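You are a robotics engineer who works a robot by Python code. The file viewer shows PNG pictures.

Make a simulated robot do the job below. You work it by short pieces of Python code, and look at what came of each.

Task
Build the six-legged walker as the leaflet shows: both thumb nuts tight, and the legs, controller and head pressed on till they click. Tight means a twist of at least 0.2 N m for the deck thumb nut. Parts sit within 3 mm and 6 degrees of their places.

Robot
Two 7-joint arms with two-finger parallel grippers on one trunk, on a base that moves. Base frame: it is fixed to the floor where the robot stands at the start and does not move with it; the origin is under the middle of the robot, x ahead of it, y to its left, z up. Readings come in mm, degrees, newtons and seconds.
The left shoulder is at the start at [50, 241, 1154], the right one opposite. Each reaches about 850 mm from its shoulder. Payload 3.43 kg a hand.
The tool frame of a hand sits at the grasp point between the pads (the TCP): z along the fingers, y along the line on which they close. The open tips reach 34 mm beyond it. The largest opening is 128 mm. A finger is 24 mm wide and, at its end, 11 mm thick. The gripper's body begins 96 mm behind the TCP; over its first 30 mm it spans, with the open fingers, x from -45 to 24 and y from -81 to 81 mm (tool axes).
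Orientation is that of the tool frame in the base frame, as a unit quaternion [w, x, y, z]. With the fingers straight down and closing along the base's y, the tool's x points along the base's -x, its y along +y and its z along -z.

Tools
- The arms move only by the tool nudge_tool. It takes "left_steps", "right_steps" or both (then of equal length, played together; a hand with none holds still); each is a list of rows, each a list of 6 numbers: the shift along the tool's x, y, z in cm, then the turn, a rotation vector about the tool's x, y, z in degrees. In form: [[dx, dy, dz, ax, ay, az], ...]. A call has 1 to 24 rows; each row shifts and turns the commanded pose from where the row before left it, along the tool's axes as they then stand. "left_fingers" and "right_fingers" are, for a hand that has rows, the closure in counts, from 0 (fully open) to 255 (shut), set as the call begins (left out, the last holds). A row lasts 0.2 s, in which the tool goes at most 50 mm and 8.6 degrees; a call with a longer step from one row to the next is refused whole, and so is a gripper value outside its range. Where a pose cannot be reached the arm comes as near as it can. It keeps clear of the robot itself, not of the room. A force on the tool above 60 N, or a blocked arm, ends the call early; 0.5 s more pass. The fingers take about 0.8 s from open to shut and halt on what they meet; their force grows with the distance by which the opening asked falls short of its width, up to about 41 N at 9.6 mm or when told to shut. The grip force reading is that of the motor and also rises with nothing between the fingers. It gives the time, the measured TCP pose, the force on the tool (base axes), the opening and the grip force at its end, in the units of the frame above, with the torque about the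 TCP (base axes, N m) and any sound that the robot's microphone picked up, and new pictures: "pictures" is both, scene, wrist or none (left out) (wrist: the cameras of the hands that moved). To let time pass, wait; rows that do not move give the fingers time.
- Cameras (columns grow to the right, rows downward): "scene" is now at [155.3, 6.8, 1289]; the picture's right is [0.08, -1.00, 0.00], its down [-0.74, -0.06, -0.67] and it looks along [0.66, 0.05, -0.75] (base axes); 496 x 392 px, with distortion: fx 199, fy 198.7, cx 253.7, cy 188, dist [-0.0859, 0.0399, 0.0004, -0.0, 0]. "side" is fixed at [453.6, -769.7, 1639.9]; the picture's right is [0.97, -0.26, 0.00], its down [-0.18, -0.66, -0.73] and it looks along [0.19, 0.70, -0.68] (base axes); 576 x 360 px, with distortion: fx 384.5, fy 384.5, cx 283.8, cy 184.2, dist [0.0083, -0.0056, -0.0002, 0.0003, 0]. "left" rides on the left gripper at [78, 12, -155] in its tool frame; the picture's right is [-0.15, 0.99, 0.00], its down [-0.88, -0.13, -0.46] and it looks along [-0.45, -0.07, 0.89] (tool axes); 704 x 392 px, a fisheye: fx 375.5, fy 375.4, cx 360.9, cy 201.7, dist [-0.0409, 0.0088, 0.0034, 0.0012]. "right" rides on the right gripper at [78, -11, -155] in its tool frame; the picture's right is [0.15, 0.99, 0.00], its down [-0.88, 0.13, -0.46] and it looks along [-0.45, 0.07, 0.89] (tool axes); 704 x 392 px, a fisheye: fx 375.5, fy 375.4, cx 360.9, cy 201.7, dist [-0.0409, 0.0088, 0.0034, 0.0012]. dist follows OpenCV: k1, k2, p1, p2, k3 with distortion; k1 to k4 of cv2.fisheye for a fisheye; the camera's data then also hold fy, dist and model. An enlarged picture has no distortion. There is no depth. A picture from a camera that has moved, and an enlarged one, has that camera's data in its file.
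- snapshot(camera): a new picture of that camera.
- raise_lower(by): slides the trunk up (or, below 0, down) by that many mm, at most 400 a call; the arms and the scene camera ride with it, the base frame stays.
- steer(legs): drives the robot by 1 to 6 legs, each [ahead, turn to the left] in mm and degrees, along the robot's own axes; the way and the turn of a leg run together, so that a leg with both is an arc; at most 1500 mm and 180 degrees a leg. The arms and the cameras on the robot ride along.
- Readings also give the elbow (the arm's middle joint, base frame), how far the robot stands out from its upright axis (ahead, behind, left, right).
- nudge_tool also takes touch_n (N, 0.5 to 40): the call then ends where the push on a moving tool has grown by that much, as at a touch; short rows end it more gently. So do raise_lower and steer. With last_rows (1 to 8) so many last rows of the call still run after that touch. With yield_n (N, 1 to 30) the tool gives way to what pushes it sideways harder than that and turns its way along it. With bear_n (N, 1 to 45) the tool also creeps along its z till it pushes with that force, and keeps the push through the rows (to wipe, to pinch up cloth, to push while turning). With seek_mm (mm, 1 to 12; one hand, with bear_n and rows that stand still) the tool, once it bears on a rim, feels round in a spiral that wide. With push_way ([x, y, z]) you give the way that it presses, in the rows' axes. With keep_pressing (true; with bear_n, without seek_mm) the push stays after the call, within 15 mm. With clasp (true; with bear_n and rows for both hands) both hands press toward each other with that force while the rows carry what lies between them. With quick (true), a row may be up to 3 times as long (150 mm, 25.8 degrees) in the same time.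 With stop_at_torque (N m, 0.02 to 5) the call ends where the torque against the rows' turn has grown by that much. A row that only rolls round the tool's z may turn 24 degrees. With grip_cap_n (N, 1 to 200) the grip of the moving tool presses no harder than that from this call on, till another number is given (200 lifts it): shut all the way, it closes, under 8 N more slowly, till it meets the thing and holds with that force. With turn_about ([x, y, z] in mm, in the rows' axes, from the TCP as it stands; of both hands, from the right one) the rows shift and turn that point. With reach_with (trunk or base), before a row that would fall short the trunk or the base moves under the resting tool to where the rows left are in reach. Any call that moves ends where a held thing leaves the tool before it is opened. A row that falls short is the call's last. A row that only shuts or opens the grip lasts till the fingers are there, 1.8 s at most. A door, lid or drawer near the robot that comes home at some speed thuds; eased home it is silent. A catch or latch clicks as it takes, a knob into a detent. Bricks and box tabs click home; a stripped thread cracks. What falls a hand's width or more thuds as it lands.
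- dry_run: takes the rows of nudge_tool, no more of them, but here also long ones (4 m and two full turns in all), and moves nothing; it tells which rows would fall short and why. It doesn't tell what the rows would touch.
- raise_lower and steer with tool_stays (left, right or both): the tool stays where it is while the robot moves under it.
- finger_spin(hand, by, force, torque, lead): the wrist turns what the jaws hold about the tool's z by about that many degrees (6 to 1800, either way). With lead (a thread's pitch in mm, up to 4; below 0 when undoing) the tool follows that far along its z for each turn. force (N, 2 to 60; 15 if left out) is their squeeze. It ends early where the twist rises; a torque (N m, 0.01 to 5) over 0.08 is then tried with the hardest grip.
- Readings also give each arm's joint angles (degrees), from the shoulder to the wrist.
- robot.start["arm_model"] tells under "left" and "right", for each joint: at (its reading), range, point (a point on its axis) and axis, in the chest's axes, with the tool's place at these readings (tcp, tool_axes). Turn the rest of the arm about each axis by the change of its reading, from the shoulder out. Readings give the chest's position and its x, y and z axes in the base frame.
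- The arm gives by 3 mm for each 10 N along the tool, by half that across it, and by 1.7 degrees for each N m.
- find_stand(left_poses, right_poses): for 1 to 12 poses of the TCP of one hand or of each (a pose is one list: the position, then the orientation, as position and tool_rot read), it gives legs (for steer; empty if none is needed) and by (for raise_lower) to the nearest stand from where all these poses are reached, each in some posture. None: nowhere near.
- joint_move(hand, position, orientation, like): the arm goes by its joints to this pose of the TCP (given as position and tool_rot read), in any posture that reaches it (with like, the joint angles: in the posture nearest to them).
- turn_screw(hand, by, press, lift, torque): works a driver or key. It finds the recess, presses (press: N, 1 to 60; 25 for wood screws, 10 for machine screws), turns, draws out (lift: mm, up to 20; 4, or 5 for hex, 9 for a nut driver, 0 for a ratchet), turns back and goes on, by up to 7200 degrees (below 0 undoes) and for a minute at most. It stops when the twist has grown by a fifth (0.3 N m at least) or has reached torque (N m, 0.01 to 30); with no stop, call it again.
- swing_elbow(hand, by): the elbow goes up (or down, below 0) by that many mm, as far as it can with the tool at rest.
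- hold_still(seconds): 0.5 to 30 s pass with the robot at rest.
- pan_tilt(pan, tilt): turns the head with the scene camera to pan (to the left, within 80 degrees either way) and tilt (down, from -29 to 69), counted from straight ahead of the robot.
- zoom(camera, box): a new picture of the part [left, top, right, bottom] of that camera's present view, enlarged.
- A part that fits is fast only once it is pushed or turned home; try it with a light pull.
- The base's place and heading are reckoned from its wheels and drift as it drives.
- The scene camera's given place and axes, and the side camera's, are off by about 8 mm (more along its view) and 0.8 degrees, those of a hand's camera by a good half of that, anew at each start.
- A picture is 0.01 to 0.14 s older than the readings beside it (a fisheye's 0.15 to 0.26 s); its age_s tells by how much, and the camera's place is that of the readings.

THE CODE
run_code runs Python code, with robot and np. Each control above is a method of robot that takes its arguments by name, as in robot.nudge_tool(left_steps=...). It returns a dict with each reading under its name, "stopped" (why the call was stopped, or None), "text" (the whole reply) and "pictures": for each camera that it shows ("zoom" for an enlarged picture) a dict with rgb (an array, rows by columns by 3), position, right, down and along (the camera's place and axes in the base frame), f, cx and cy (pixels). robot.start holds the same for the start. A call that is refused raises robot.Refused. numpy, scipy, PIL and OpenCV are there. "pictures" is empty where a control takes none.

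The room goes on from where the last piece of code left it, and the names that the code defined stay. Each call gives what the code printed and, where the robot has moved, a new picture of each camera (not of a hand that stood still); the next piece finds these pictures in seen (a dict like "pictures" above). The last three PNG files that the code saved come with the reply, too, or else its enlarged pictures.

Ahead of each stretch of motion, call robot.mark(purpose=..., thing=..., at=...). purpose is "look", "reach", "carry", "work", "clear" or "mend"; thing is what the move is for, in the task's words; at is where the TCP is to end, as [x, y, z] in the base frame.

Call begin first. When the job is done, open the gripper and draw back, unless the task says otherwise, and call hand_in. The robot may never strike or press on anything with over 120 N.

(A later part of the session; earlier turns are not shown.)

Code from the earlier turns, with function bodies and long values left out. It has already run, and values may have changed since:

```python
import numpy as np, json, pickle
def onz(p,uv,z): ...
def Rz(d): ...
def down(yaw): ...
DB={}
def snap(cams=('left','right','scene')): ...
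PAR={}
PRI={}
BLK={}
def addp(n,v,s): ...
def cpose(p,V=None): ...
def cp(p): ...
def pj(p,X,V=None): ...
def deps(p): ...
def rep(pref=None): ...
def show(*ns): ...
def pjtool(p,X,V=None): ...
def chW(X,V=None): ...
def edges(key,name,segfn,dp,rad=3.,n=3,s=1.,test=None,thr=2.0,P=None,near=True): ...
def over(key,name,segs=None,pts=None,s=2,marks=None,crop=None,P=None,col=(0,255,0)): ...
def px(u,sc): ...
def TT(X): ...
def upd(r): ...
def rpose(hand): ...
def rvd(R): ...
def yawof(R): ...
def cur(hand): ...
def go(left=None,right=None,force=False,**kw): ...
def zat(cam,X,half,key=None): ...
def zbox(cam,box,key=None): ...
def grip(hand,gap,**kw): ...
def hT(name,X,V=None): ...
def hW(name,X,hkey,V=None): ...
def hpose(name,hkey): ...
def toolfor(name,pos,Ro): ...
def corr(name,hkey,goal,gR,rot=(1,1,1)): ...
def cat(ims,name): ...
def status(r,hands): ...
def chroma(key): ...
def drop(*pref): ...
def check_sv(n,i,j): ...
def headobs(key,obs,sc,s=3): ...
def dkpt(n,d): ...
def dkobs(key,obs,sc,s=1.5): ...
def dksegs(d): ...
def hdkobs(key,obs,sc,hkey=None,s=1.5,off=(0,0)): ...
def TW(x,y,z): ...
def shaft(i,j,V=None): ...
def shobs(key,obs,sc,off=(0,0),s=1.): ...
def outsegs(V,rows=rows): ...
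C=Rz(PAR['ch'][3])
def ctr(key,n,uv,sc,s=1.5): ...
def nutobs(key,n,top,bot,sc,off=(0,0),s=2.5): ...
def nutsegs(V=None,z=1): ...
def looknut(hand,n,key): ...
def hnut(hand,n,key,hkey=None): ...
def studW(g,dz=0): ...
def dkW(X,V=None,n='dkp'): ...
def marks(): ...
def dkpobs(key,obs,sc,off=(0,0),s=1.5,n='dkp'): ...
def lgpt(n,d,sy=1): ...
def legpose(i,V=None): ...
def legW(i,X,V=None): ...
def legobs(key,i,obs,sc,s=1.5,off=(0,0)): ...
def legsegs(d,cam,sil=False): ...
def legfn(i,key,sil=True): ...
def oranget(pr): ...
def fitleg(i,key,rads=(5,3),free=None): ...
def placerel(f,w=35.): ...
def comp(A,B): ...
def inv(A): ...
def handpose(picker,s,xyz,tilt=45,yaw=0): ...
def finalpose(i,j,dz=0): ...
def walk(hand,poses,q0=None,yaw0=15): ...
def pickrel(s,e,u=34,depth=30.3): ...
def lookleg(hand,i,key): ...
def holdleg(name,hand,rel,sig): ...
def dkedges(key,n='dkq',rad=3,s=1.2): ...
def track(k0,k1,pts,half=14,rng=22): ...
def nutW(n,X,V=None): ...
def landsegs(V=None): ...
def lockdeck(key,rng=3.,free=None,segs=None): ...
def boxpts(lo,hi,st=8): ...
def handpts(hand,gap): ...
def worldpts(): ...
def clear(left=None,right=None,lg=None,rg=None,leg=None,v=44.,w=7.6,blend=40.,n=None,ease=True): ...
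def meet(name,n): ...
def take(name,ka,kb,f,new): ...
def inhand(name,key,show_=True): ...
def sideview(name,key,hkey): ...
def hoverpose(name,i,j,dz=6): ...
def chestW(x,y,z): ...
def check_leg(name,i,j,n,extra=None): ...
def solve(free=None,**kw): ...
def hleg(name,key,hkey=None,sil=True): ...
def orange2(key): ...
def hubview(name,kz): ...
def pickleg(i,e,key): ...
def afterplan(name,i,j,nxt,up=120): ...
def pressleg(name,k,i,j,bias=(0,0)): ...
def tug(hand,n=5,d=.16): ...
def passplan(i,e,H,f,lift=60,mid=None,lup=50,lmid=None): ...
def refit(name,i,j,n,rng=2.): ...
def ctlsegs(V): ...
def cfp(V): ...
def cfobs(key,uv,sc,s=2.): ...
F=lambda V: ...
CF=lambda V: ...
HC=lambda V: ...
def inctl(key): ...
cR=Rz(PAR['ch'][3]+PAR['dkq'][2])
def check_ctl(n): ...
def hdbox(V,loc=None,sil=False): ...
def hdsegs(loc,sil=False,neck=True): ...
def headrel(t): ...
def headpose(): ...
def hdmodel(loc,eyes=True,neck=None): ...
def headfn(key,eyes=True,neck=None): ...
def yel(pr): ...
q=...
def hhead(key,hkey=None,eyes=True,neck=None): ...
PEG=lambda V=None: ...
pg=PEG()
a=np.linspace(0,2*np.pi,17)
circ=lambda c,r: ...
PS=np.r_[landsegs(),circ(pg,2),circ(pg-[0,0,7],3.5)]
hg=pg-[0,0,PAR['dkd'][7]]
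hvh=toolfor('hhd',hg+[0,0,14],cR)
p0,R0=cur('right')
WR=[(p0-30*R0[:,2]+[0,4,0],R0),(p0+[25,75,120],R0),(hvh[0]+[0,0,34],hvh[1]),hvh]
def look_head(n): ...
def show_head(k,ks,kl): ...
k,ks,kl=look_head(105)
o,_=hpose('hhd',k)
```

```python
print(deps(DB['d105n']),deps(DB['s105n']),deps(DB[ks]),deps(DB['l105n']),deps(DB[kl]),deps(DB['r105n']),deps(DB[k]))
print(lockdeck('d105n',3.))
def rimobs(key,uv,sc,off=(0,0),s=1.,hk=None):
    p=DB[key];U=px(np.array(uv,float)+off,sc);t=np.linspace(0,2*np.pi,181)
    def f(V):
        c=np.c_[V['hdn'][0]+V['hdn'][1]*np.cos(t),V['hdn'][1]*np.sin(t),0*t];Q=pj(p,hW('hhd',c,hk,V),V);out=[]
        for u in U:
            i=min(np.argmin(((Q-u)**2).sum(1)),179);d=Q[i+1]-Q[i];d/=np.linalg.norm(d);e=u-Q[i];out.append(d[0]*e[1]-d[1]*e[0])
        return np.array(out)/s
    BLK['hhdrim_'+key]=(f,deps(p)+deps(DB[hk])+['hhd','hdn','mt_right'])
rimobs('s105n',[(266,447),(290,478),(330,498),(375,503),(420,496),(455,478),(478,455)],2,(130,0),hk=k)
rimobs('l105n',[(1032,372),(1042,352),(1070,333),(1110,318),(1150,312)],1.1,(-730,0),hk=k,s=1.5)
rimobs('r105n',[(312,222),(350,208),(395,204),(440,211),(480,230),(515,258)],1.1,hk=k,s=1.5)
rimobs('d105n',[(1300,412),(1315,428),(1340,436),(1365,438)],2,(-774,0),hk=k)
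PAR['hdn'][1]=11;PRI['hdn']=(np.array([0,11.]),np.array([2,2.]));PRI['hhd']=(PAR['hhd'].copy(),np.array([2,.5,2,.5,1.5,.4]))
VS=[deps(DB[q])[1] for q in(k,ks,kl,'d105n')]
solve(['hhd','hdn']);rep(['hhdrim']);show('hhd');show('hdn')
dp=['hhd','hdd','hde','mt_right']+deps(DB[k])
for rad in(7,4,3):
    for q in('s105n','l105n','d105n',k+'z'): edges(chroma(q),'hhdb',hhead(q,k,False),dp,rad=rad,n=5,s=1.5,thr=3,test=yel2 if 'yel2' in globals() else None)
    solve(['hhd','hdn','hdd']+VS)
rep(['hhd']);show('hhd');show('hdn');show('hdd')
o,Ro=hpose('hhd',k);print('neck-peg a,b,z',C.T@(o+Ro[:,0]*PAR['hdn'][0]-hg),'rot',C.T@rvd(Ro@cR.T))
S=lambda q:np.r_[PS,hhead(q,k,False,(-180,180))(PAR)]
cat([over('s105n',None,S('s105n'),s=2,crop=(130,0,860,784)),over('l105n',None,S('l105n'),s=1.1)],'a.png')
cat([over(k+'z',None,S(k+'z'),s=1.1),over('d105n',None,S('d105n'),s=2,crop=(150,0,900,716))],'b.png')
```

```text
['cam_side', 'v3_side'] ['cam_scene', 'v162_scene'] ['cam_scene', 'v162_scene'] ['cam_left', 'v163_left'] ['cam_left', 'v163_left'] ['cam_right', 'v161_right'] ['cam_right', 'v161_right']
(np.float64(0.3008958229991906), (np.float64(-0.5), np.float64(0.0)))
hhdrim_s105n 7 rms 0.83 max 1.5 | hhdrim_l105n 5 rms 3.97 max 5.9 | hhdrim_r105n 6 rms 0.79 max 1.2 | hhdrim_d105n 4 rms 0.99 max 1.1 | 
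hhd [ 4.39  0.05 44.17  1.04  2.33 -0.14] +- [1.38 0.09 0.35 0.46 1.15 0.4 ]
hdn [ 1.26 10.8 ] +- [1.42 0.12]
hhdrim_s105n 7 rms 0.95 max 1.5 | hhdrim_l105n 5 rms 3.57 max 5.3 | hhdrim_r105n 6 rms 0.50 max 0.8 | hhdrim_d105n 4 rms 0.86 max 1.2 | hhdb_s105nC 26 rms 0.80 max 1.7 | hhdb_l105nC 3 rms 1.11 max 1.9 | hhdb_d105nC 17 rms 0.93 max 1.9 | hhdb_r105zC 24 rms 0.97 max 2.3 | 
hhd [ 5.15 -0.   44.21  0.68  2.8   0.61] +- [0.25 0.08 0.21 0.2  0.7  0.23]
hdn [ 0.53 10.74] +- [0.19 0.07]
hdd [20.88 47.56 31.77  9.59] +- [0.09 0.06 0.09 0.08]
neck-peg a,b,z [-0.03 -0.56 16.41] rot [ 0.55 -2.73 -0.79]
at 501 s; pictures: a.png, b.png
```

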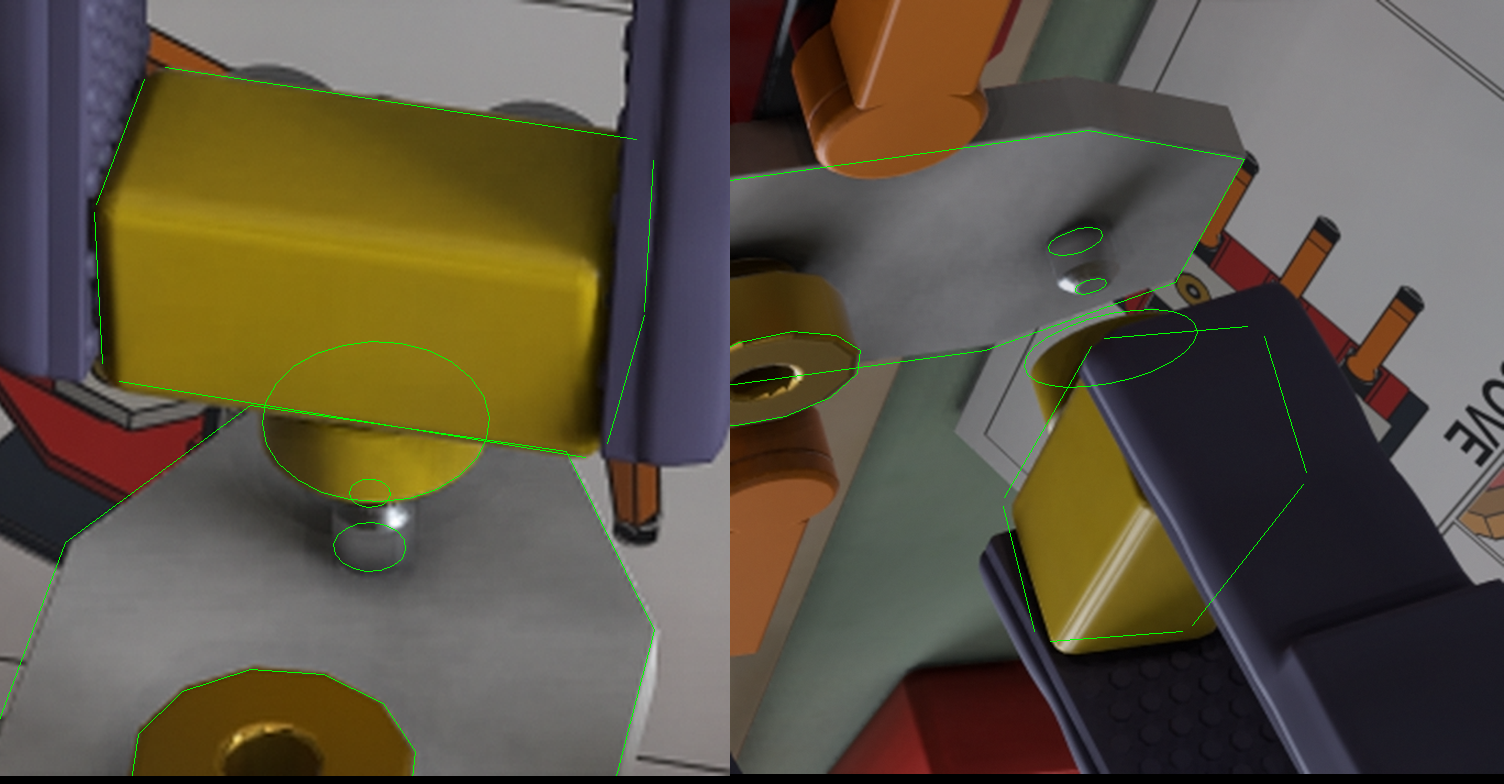

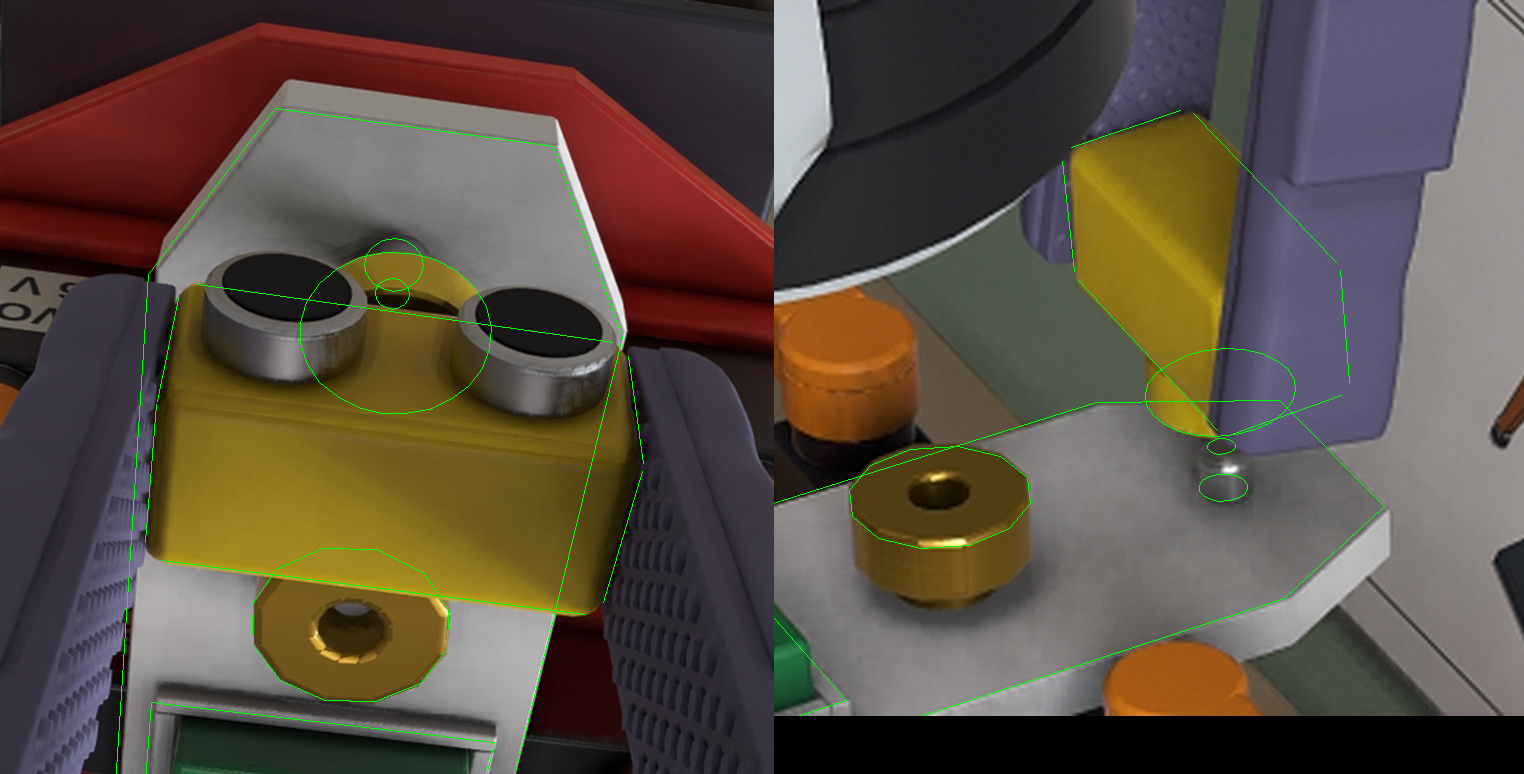

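```python
drop('hhdb');PAR['hhd'][3:]=0;PRI['hhd']=(np.r_[PAR['hhd'][:3],0,0,0],np.array([2,.5,2,.3,.4,.3]))
solve(['hhd','hdn']+VS)
for rad in(7,4,3):
    for q in('s105n','l105n','d105n',k+'z'): edges(chroma(q),'hhdb',hhead(q,k,False),dp,rad=rad*(1.6 if q=='l105n' else 1),n=5,s=1.5,thr=3)
    solve(['hhd','hdn','hdd','hde']+VS)
rep(['hhd','land_'+k,'land_'+ks,'land_'+kl,'land_d105n']);show('hhd');show('hdn');show('hdd');show('hde')
o,Ro=hpose('hhd',k);print('neck-peg a,b,z',C.T@(o+Ro[:,0]*PAR['hdn'][0]-hg),'rot',C.T@rvd(Ro@cR.T))
cat([over('s105n',None,S('s105n'),s=1.5,crop=(100,0,650,588)),over('l105n',None,S('l105n'),s=.85),over('d105n',None,S('d105n'),s=2,crop=(150,50,900,650))],'a.png')
```

```text
land_r105 60 rms 0.58 max 1.6 | land_s105 44 rms 0.82 max 2.2 | land_l105 48 rms 0.91 max 2.5 | land_d105n 25 rms 0.80 max 1.5 | hhdrim_s105n 7 rms 0.94 max 1.5 | hhdrim_l105n 5 rms 2.97 max 3.8 | hhdrim_r105n 6 rms 0.96 max 1.8 | hhdrim_d105n 4 rms 1.17 max 1.6 | hhdb_s105nC 27 rms 0.90 max 2.2 | hhdb_l105nC 11 rms 1.34 max 2.8 | hhdb_d105nC 17 rms 0.69 max 1.6 | hhdb_r105zC 24 rms 0.66 max 1.9 | 
hhd [ 4.98  0.16 44.27  0.47  0.27  0.2 ] +- [0.15 0.07 0.21 0.17 0.34 0.19]
hdn [ 0.59 10.6 ] +- [0.12 0.07]
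hdd [20.87 47.69 31.73  9.63] +- [0.17 0.1  0.13 0.13]
hde [16.8  11.5  20.    6.3   1.89] +- [2.  2.  2.  1.5 0.3]
neck-peg a,b,z [-0.25 -0.66 16.25] rot [ 0.39 -0.21 -0.32]
at 501 s; pictures: a.png
```

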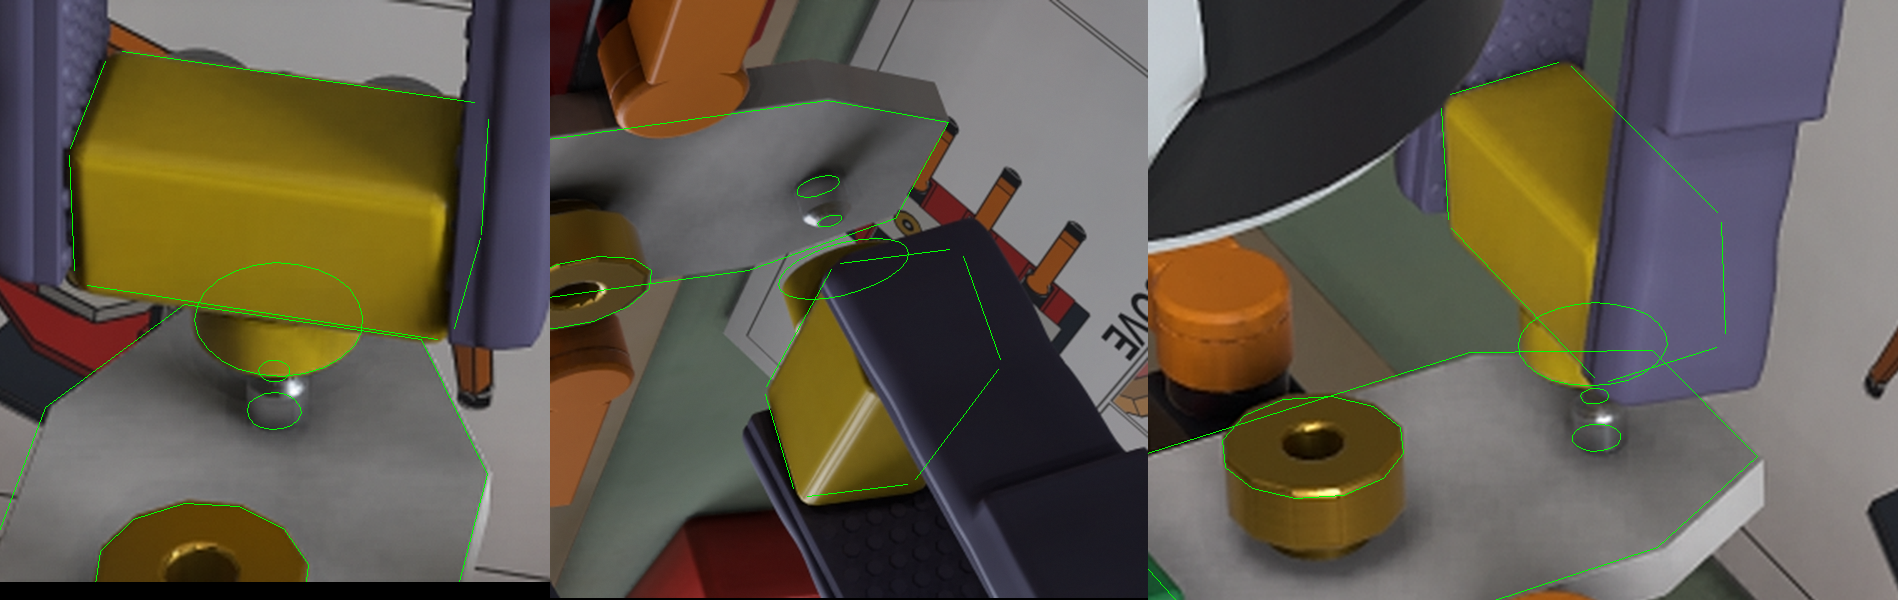

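```python
p1,R1=corr('hhd',k,hg+C@np.array([-PAR['hdn'][0],-.3,8.8]),cR,rot=(.5,.5,.5));print(p1-cur('right')[0])
robot.mark(purpose='work',thing='head',at=(p1-[0,0,8.8]).tolist())
go(right=[(p1,R1)],n=3,pictures='none');z0=cur('right')[0][2]
pw=(cur('right')[1].T@np.array([0,0,-1.])).tolist()
r=robot.nudge_tool(right_steps=[[0.]*6]*3,bear_n=20,seek_mm=2.5,push_way=pw,pictures='none');upd(r);status(r,['right']);print('sank',z0-cur('right')[0][2])
k,ks,kl=look_head(106);show_head(k,ks,kl)
```

```text
[ 0.19  0.58 -7.46]
right [666.9 291.8 981.1] yaw -165.02 z [-9.65 -2.77] F [-0.3, 0.4, -0.3] T [0.0, 0.02, -0.01] gap 47.2 41.0 q [ 96 -13 -87  28 -81 102  51]
t 501.6 stopped None []
right [667.4 289.1 972.2] yaw -164.77 z [-9.89 -2.7 ] F [-1.0, -0.4, 1.3] T [-0.01, 0.05, -0.01] gap 47.2 40.8 q [ 95 -13 -88  28 -81 101  51]
t 505.1 stopped stopped in row 3 (right hand): it sank and bears again, or is held from two sides; the commanded pose is now the measured one ['the right tool went since the first touch: [0.2, -0.1, -4.8]', 'heard: snap']
sank 8.899999999999977
Traceback (most recent call last):
  File "code13", line 24, in cp
    o,R=cpose(p);q=dict(p);q['position']=o;q['right'],q['down'],q['along']=R.T;return q
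        ~~~~~^^^
  File "code13", line 20, in cpose
    if '_R' not in p: p['_R']=orth(camR(p));p['_v']=vid(p)
                                                    ~~~^^^
  File "code23", line 8, in vid
    VIEWS[key]='v%d_%s'%(len(VIEWS),p['cam']);addp(VIEWS[key],np.zeros(6),VS if p['cam'] in('left','right') else [.3,.3,.3,.06,.06,.06])
                                              ~~~~^^^^^^^^^^^^^^^^^^^^^^^^^^^^^^^^^^^^^^^^^^^^^^^^^^^^^^^^^^^^^^^^^^^^^^^^^^^^^^^^^^^^^^
  File "code13", line 4, in addp
    v=np.atleast_1d(np.array(v,float));PAR[n]=v.copy();PRI[n]=(v.copy(),np.ones(len(v))*np.array(s,float))
                                                                                        ~~~~~~~~^^^^^^^^^
ValueError: could not convert string to float: 'v161_right'
at 505 s; pictures: scene, right, side
```

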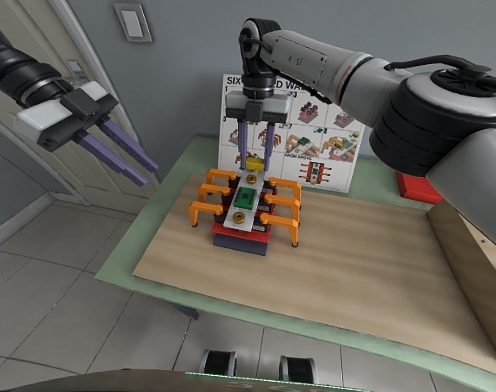

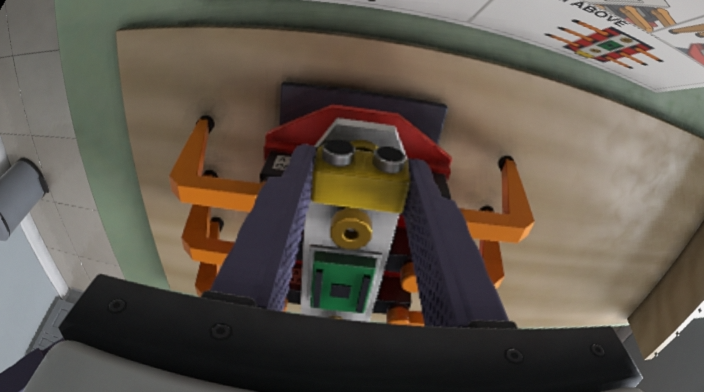

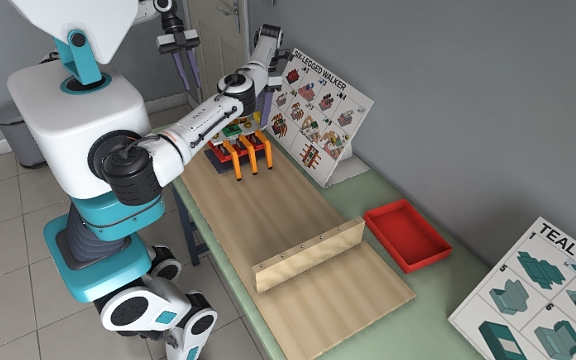

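```python
VS=PRI['v161_right'][1].copy();print(VS)
for nme in list(PAR):
    if nme not in PRI: print('fix',nme);addp(nme,np.zeros(6),VS)
k,ks,kl=look_head(106)
o,Ro=hpose('hhd',k);print('neck-peg a,b,z',C.T@(o+Ro[:,0]*PAR['hdn'][0]-hg))
drop('hhd');show_head(k,ks,kl)
```

```text
[0.8  0.8  0.8  0.15 0.15 0.15]
fix v164_right
lock (np.float64(0.5226480478795871), (np.float64(0.75), np.float64(-1.5))) (np.float64(0.3368217520708236), (np.float64(0.75), np.float64(0.25))) (np.float64(0.26328273147837267), (np.float64(-1.0), np.float64(0.25)))
neck-peg a,b,z [ 1.27 -0.54  0.19]
head-peg a,b,z [ 0.68 -0.54  0.19] rot [ 0.44  0.05 -0.16]
read_v164_right 6 rms 1.41 max 2.9 | land_r106 60 rms 0.72 max 1.6 | land_s106 35 rms 0.60 max 1.4 | land_l106 38 rms 0.78 max 2.3 |
at 505 s; pictures: a.png
```

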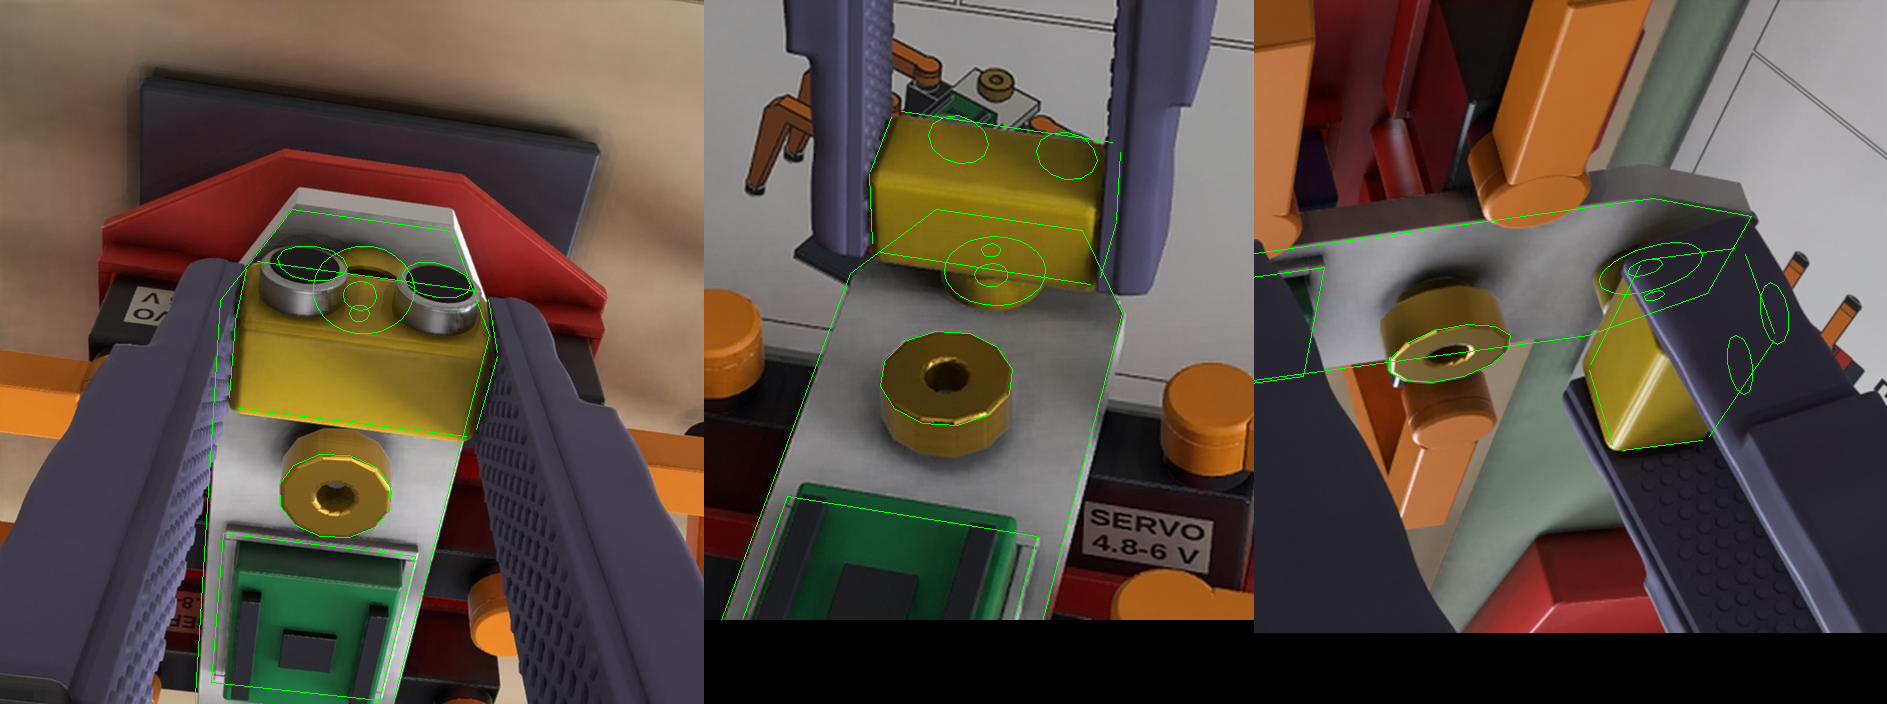

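```python
p0,R0=cur('right');Rend=(TW(570,-130,1060).ravel(),down(-150))
robot.mark(purpose='clear',thing='head',at=Rend[0].tolist())
grip('right',60,pictures='none')
p0,R0=cur('right')
go(right=[(p0+[0,0,44],R0)],v=22,pictures='none')
p0,R0=cur('right');WR=[(p0+C@np.array([-25,-25,28.]),R0),Rend];WL=[cur('left')]
clear(WL,WR,v=36,rg=100,lg=100)
go(WL,WR,v=36,rg=100,lg=100)
snap(('scene','left','right','side'));cc=chW([10,0,25])[0]
zat('scene',cc,135,'sF');zat('side',cc,140,'dF');zat('right',cc,140,'rF');zat('left',cc,130,'lF')
cat([over('sF',None,None,s=1.9),over('dF',None,None,s=1.6)],'a.png');cat([over('rF',None,None,s=1.3),over('lF',None,None,s=1.3)],'b.png')
```

```text
right [669.3 290.4 971.4] yaw -164.77 z [-9.89 -2.7 ] F [0.4, 0.2, -0.3] T [0.02, 0.02, 0.0] gap 59.7 0.1 q [ 94 -13 -88  27 -81 101  50]
t 505.9 stopped None []
right [ 667.8  289.7 1015.4] yaw -164.76 z [-9.9  -2.59] F [-0.2, -0.3, 0.0] T [-0.01, -0.05, 0.01] gap 59.7 0.1 q [ 99 -16 -86  22 -80 106  48]
t 507.0 stopped None []
hands [137, 142, 159, 184, 211, 237, 265, 293, 323, 345, 352]
L-world [96, 96, 96, 96, 96, 96, 96, 96, 96, 96, 96]
R-world [47, 59, 68, 71, 74, 81, 84, 87, 92, 101, 105]
board [154, 168, 169, 169, 169, 169, 169, 169, 169, 169, 169]
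left [ 469.8  447.1 1034.9] yaw -75.07 z [  8.59 -31.55] F [0.2, 0.2, -0.2] T [-0.01, 0.01, -0.03] gap 99.3 0.1 q [ 87  68 -73  98 123 -90 -64]
right [ 584.9   21.5 1060.3] yaw -149.87 z [-0.05 -0.25] F [1.1, -0.2, 0.7] T [0.0, 0.03, 0.01] gap 99.6 0.0 q [105  46 -79 118 -70 104  69]
t 509.8 stopped None []
at 510 s; pictures: scene, right, left, side, a.png, b.png
```

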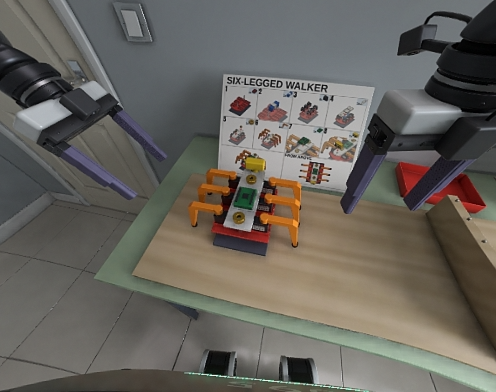

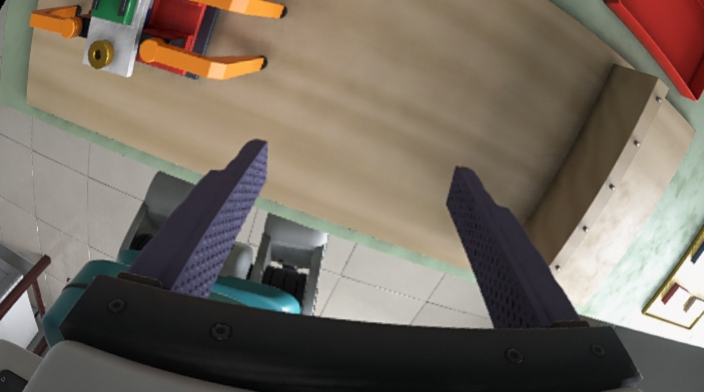

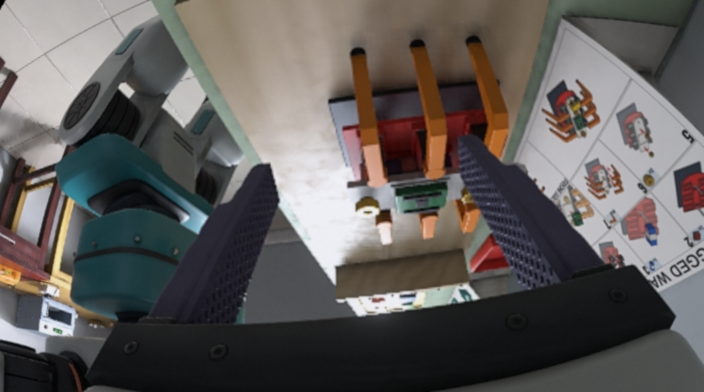

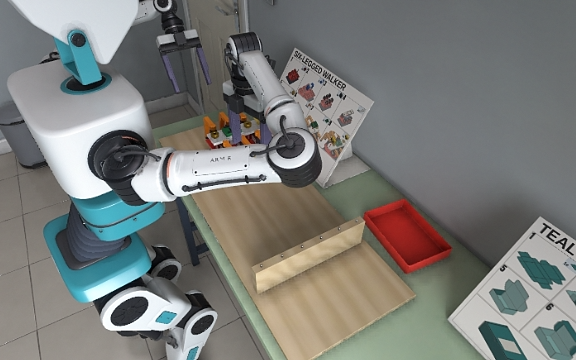

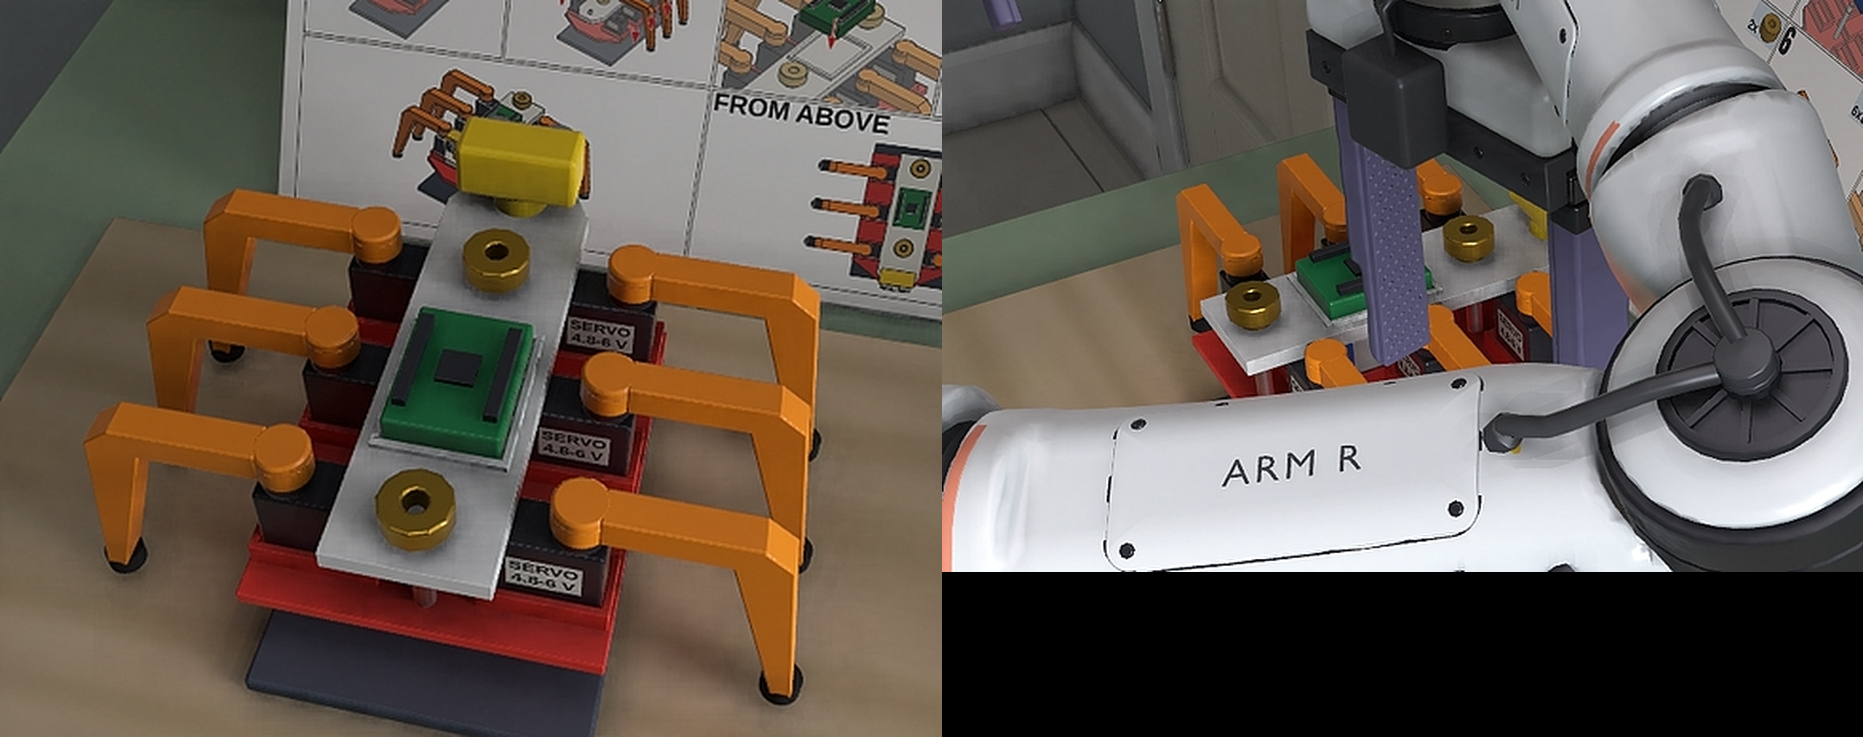

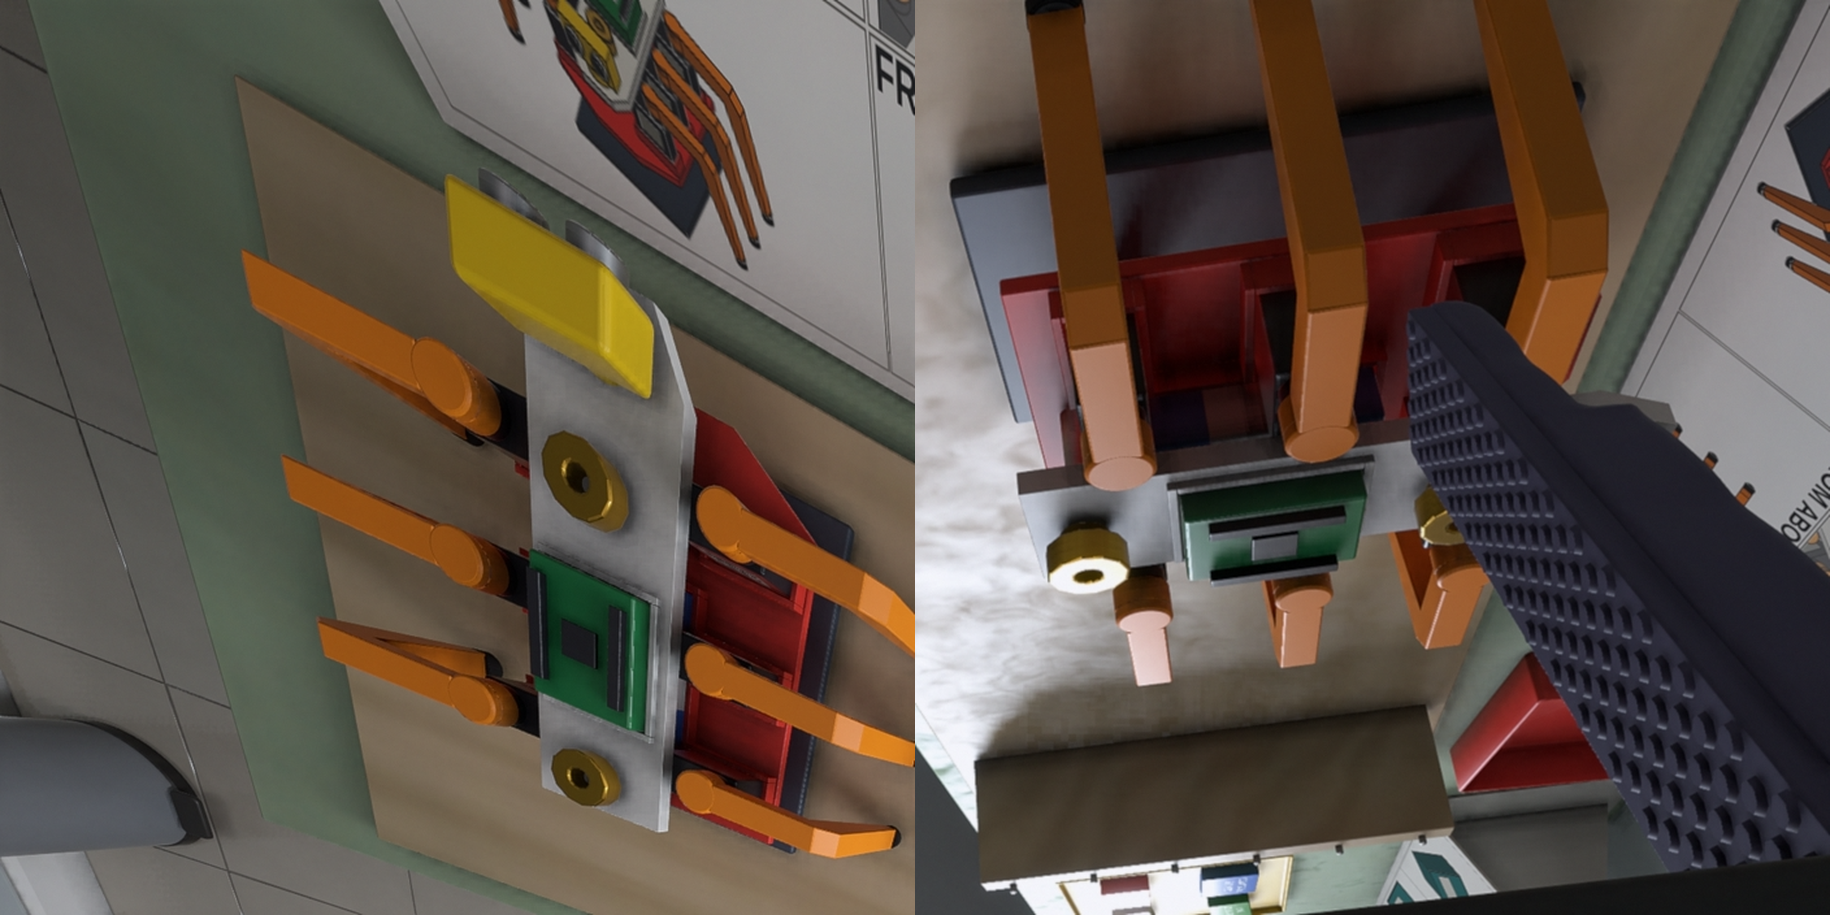

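```python
zbox('scene',[215,68,380,198],'sLf');over('sLf','a.png',None,s=3)
```

```text
at 510 s; pictures: a.png
```

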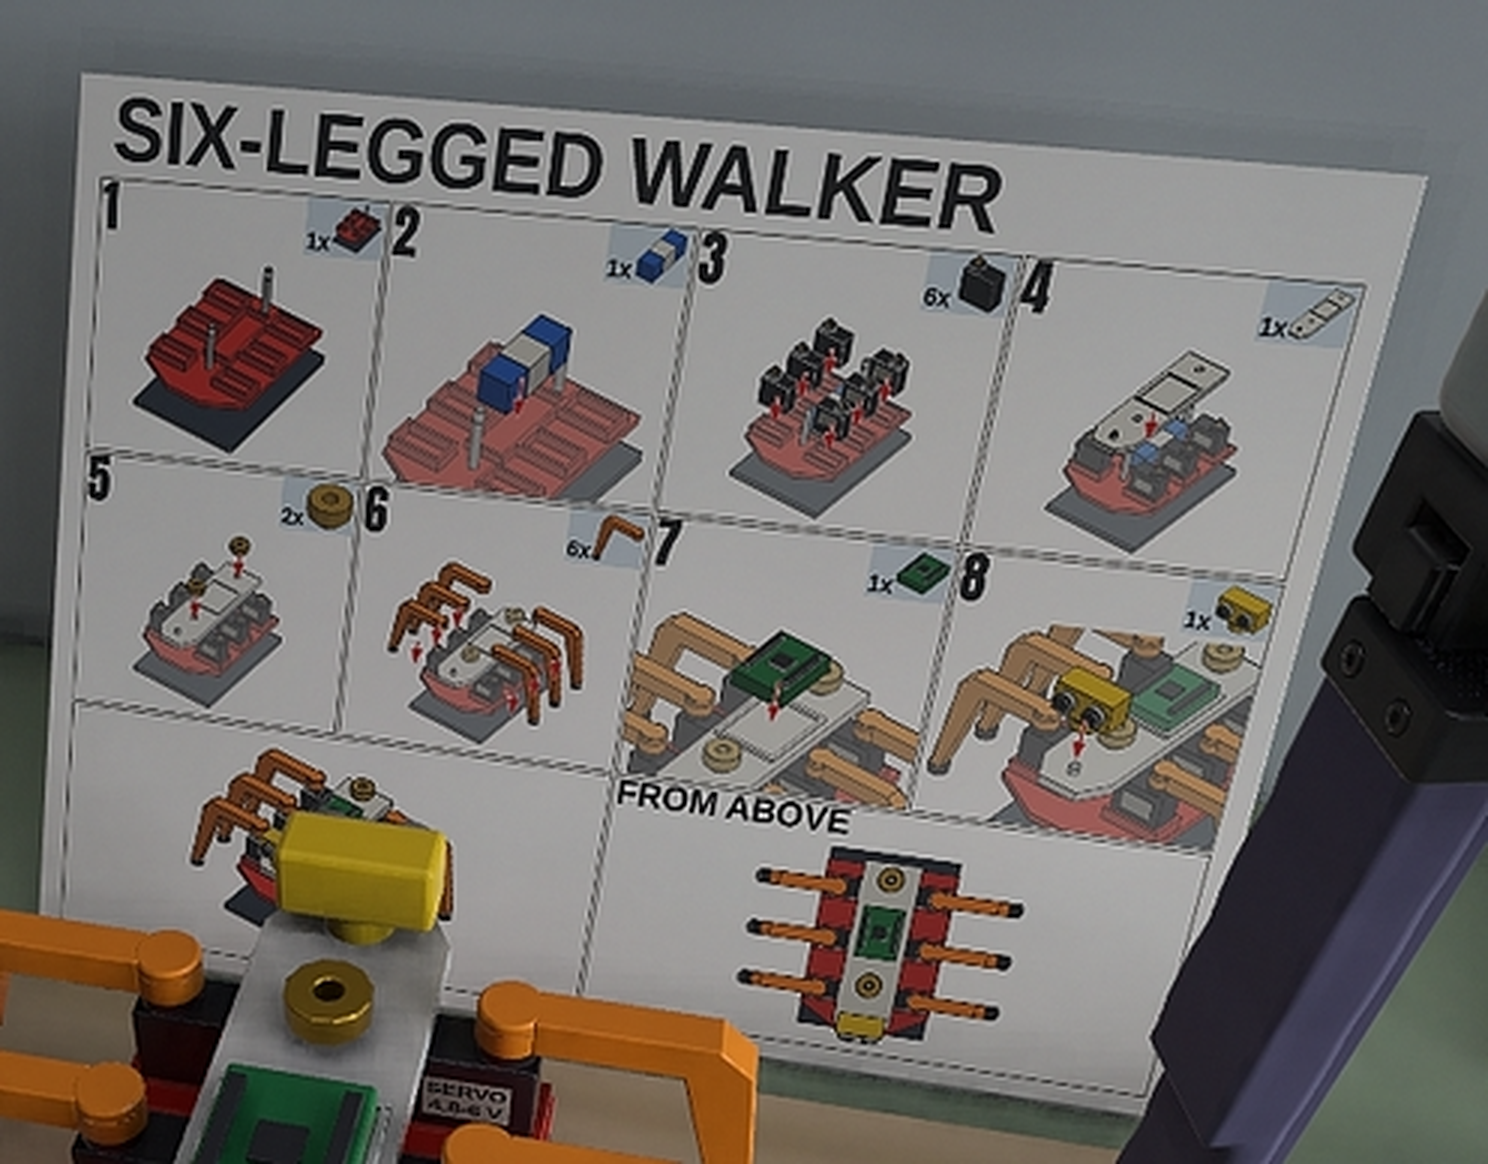

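```python
zat('scene',chW([0,0,35])[0],70,'sFd');print(lockdeck('sFd',1.5));ims=[]
for j in(1,-1):
  for i in(1,0,-1):
    nm='fin%d%d'%(i,j);key='sF'+nm;addp(nm,np.array([-7.5,0.,0.,0.]),np.array([2,3,.5,.5]))
    def FP(V,i=i,j=j,nm=nm): return shaft(i,j)+C@np.array([V[nm][2],V[nm][3],V[nm][0]]),Rz(V['ch'][3]+90*j+V[nm][1])
    o,R=FP(PAR);zat('scene',o+R@np.array([28,0,-12.]),55,key);loc=R.T@(cpose(DB[key])[0]-o);E=legsegs(PAR['lgd'],loc,True)
    L=[lgpt(n,PAR['lgd'],e[2]) for e in E for n in e[:2]];th=np.radians(np.arange(50,311,20));d=PAR['lgd'];rh=d[10]*1.008
    for lev,u_ in((1,1),(0,-1)):
        for a_,b_ in zip(th[:-1],th[1:]):
            m=(a_+b_)/2;nn=np.array([np.cos(m),np.sin(m),0])
            if ((loc[2]-lev*12.2)*u_>0)!=((loc-nn*9.6)@nn>0): z=.2+lev*(d[1]-.9);L+=[[rh*np.cos(a_),rh*np.sin(a_),z],[rh*np.cos(b_),rh*np.sin(b_),z]]
    L=np.array(L);fn=lambda V,L=L,FP=FP:(L@FP(V)[1].T+FP(V)[0]).reshape(-1,2,3)
    for rad in(6,4,3): edges(chroma(key),nm,fn,[nm],rad=rad,n=4,s=1.2,thr=3,test=orange2(key));solve([nm])
    print((i,j),'z,yaw,a,b',PAR[nm]);ims.append(over(key,None,fn(PAR),s=1.1))
cat(ims[:3],'a.png');cat(ims[3:],'b.png')
```

```text
(np.float64(0.7143878906664904), (np.float64(0.75), np.float64(0.75)))
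(1, 1) z,yaw,a,b [-8.45 -0.81 -0.09 -0.59]
(0, 1) z,yaw,a,b [-8.07 -0.26 -0.16 -0.59]
(-1, 1) z,yaw,a,b [-7.98  0.29 -0.08 -0.51]
(1, -1) z,yaw,a,b [-8.46  0.38  0.21 -0.19]
(0, -1) z,yaw,a,b [-7.9   0.66 -0.08 -0.3 ]
(-1, -1) z,yaw,a,b [-7.99  0.29 -0.55 -0.43]
at 510 s; pictures: a.png, b.png
```

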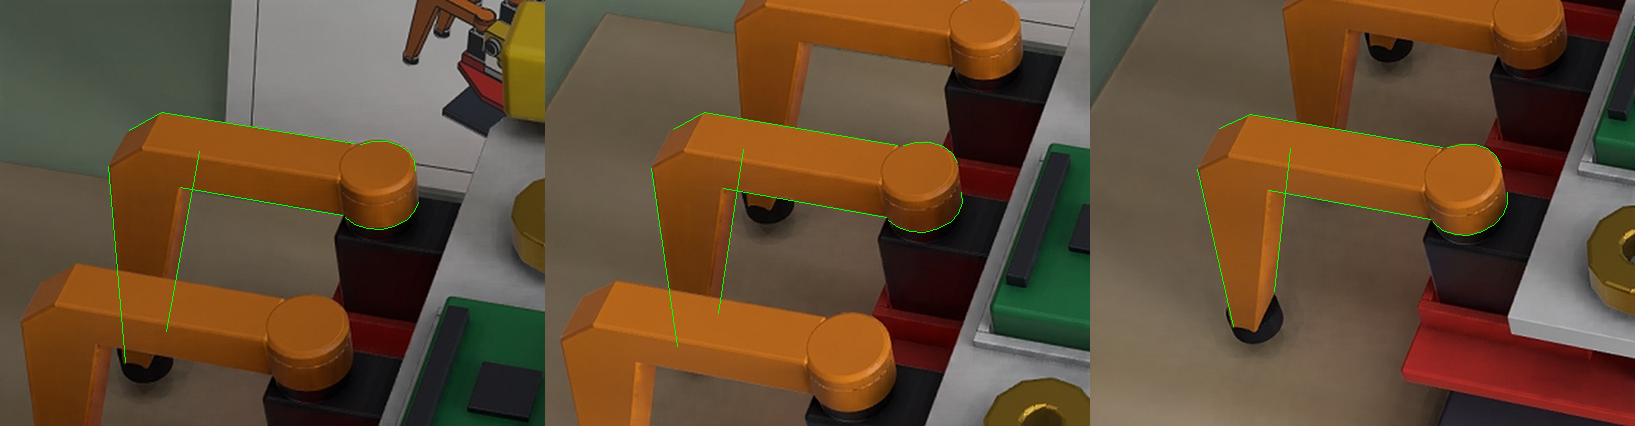

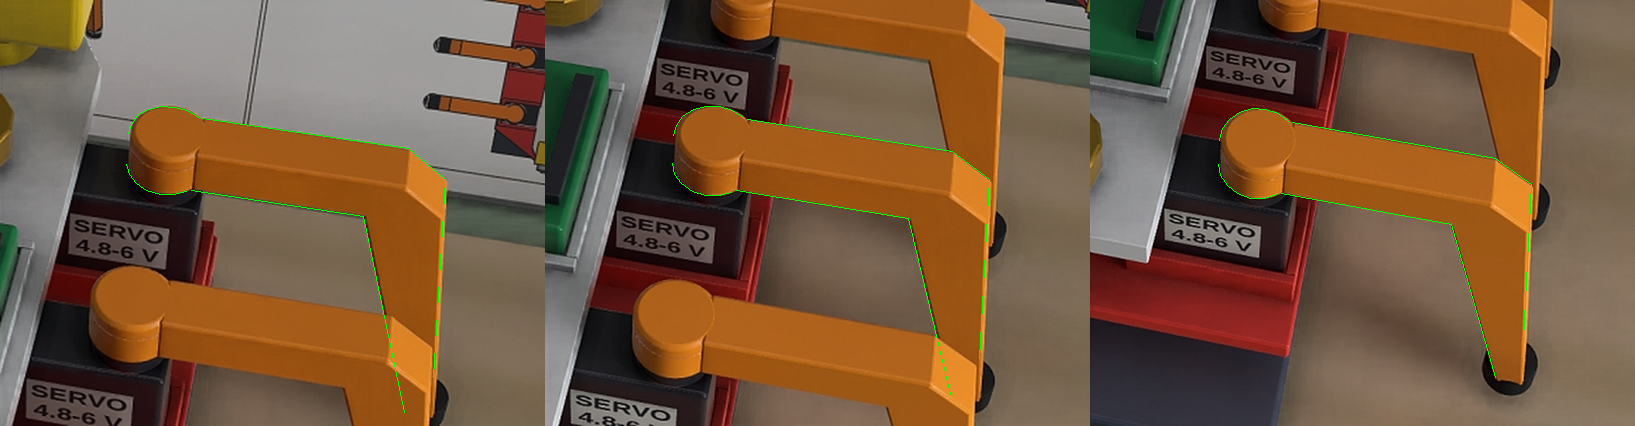

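Request:
hand_in()

```text
Handed in.
```

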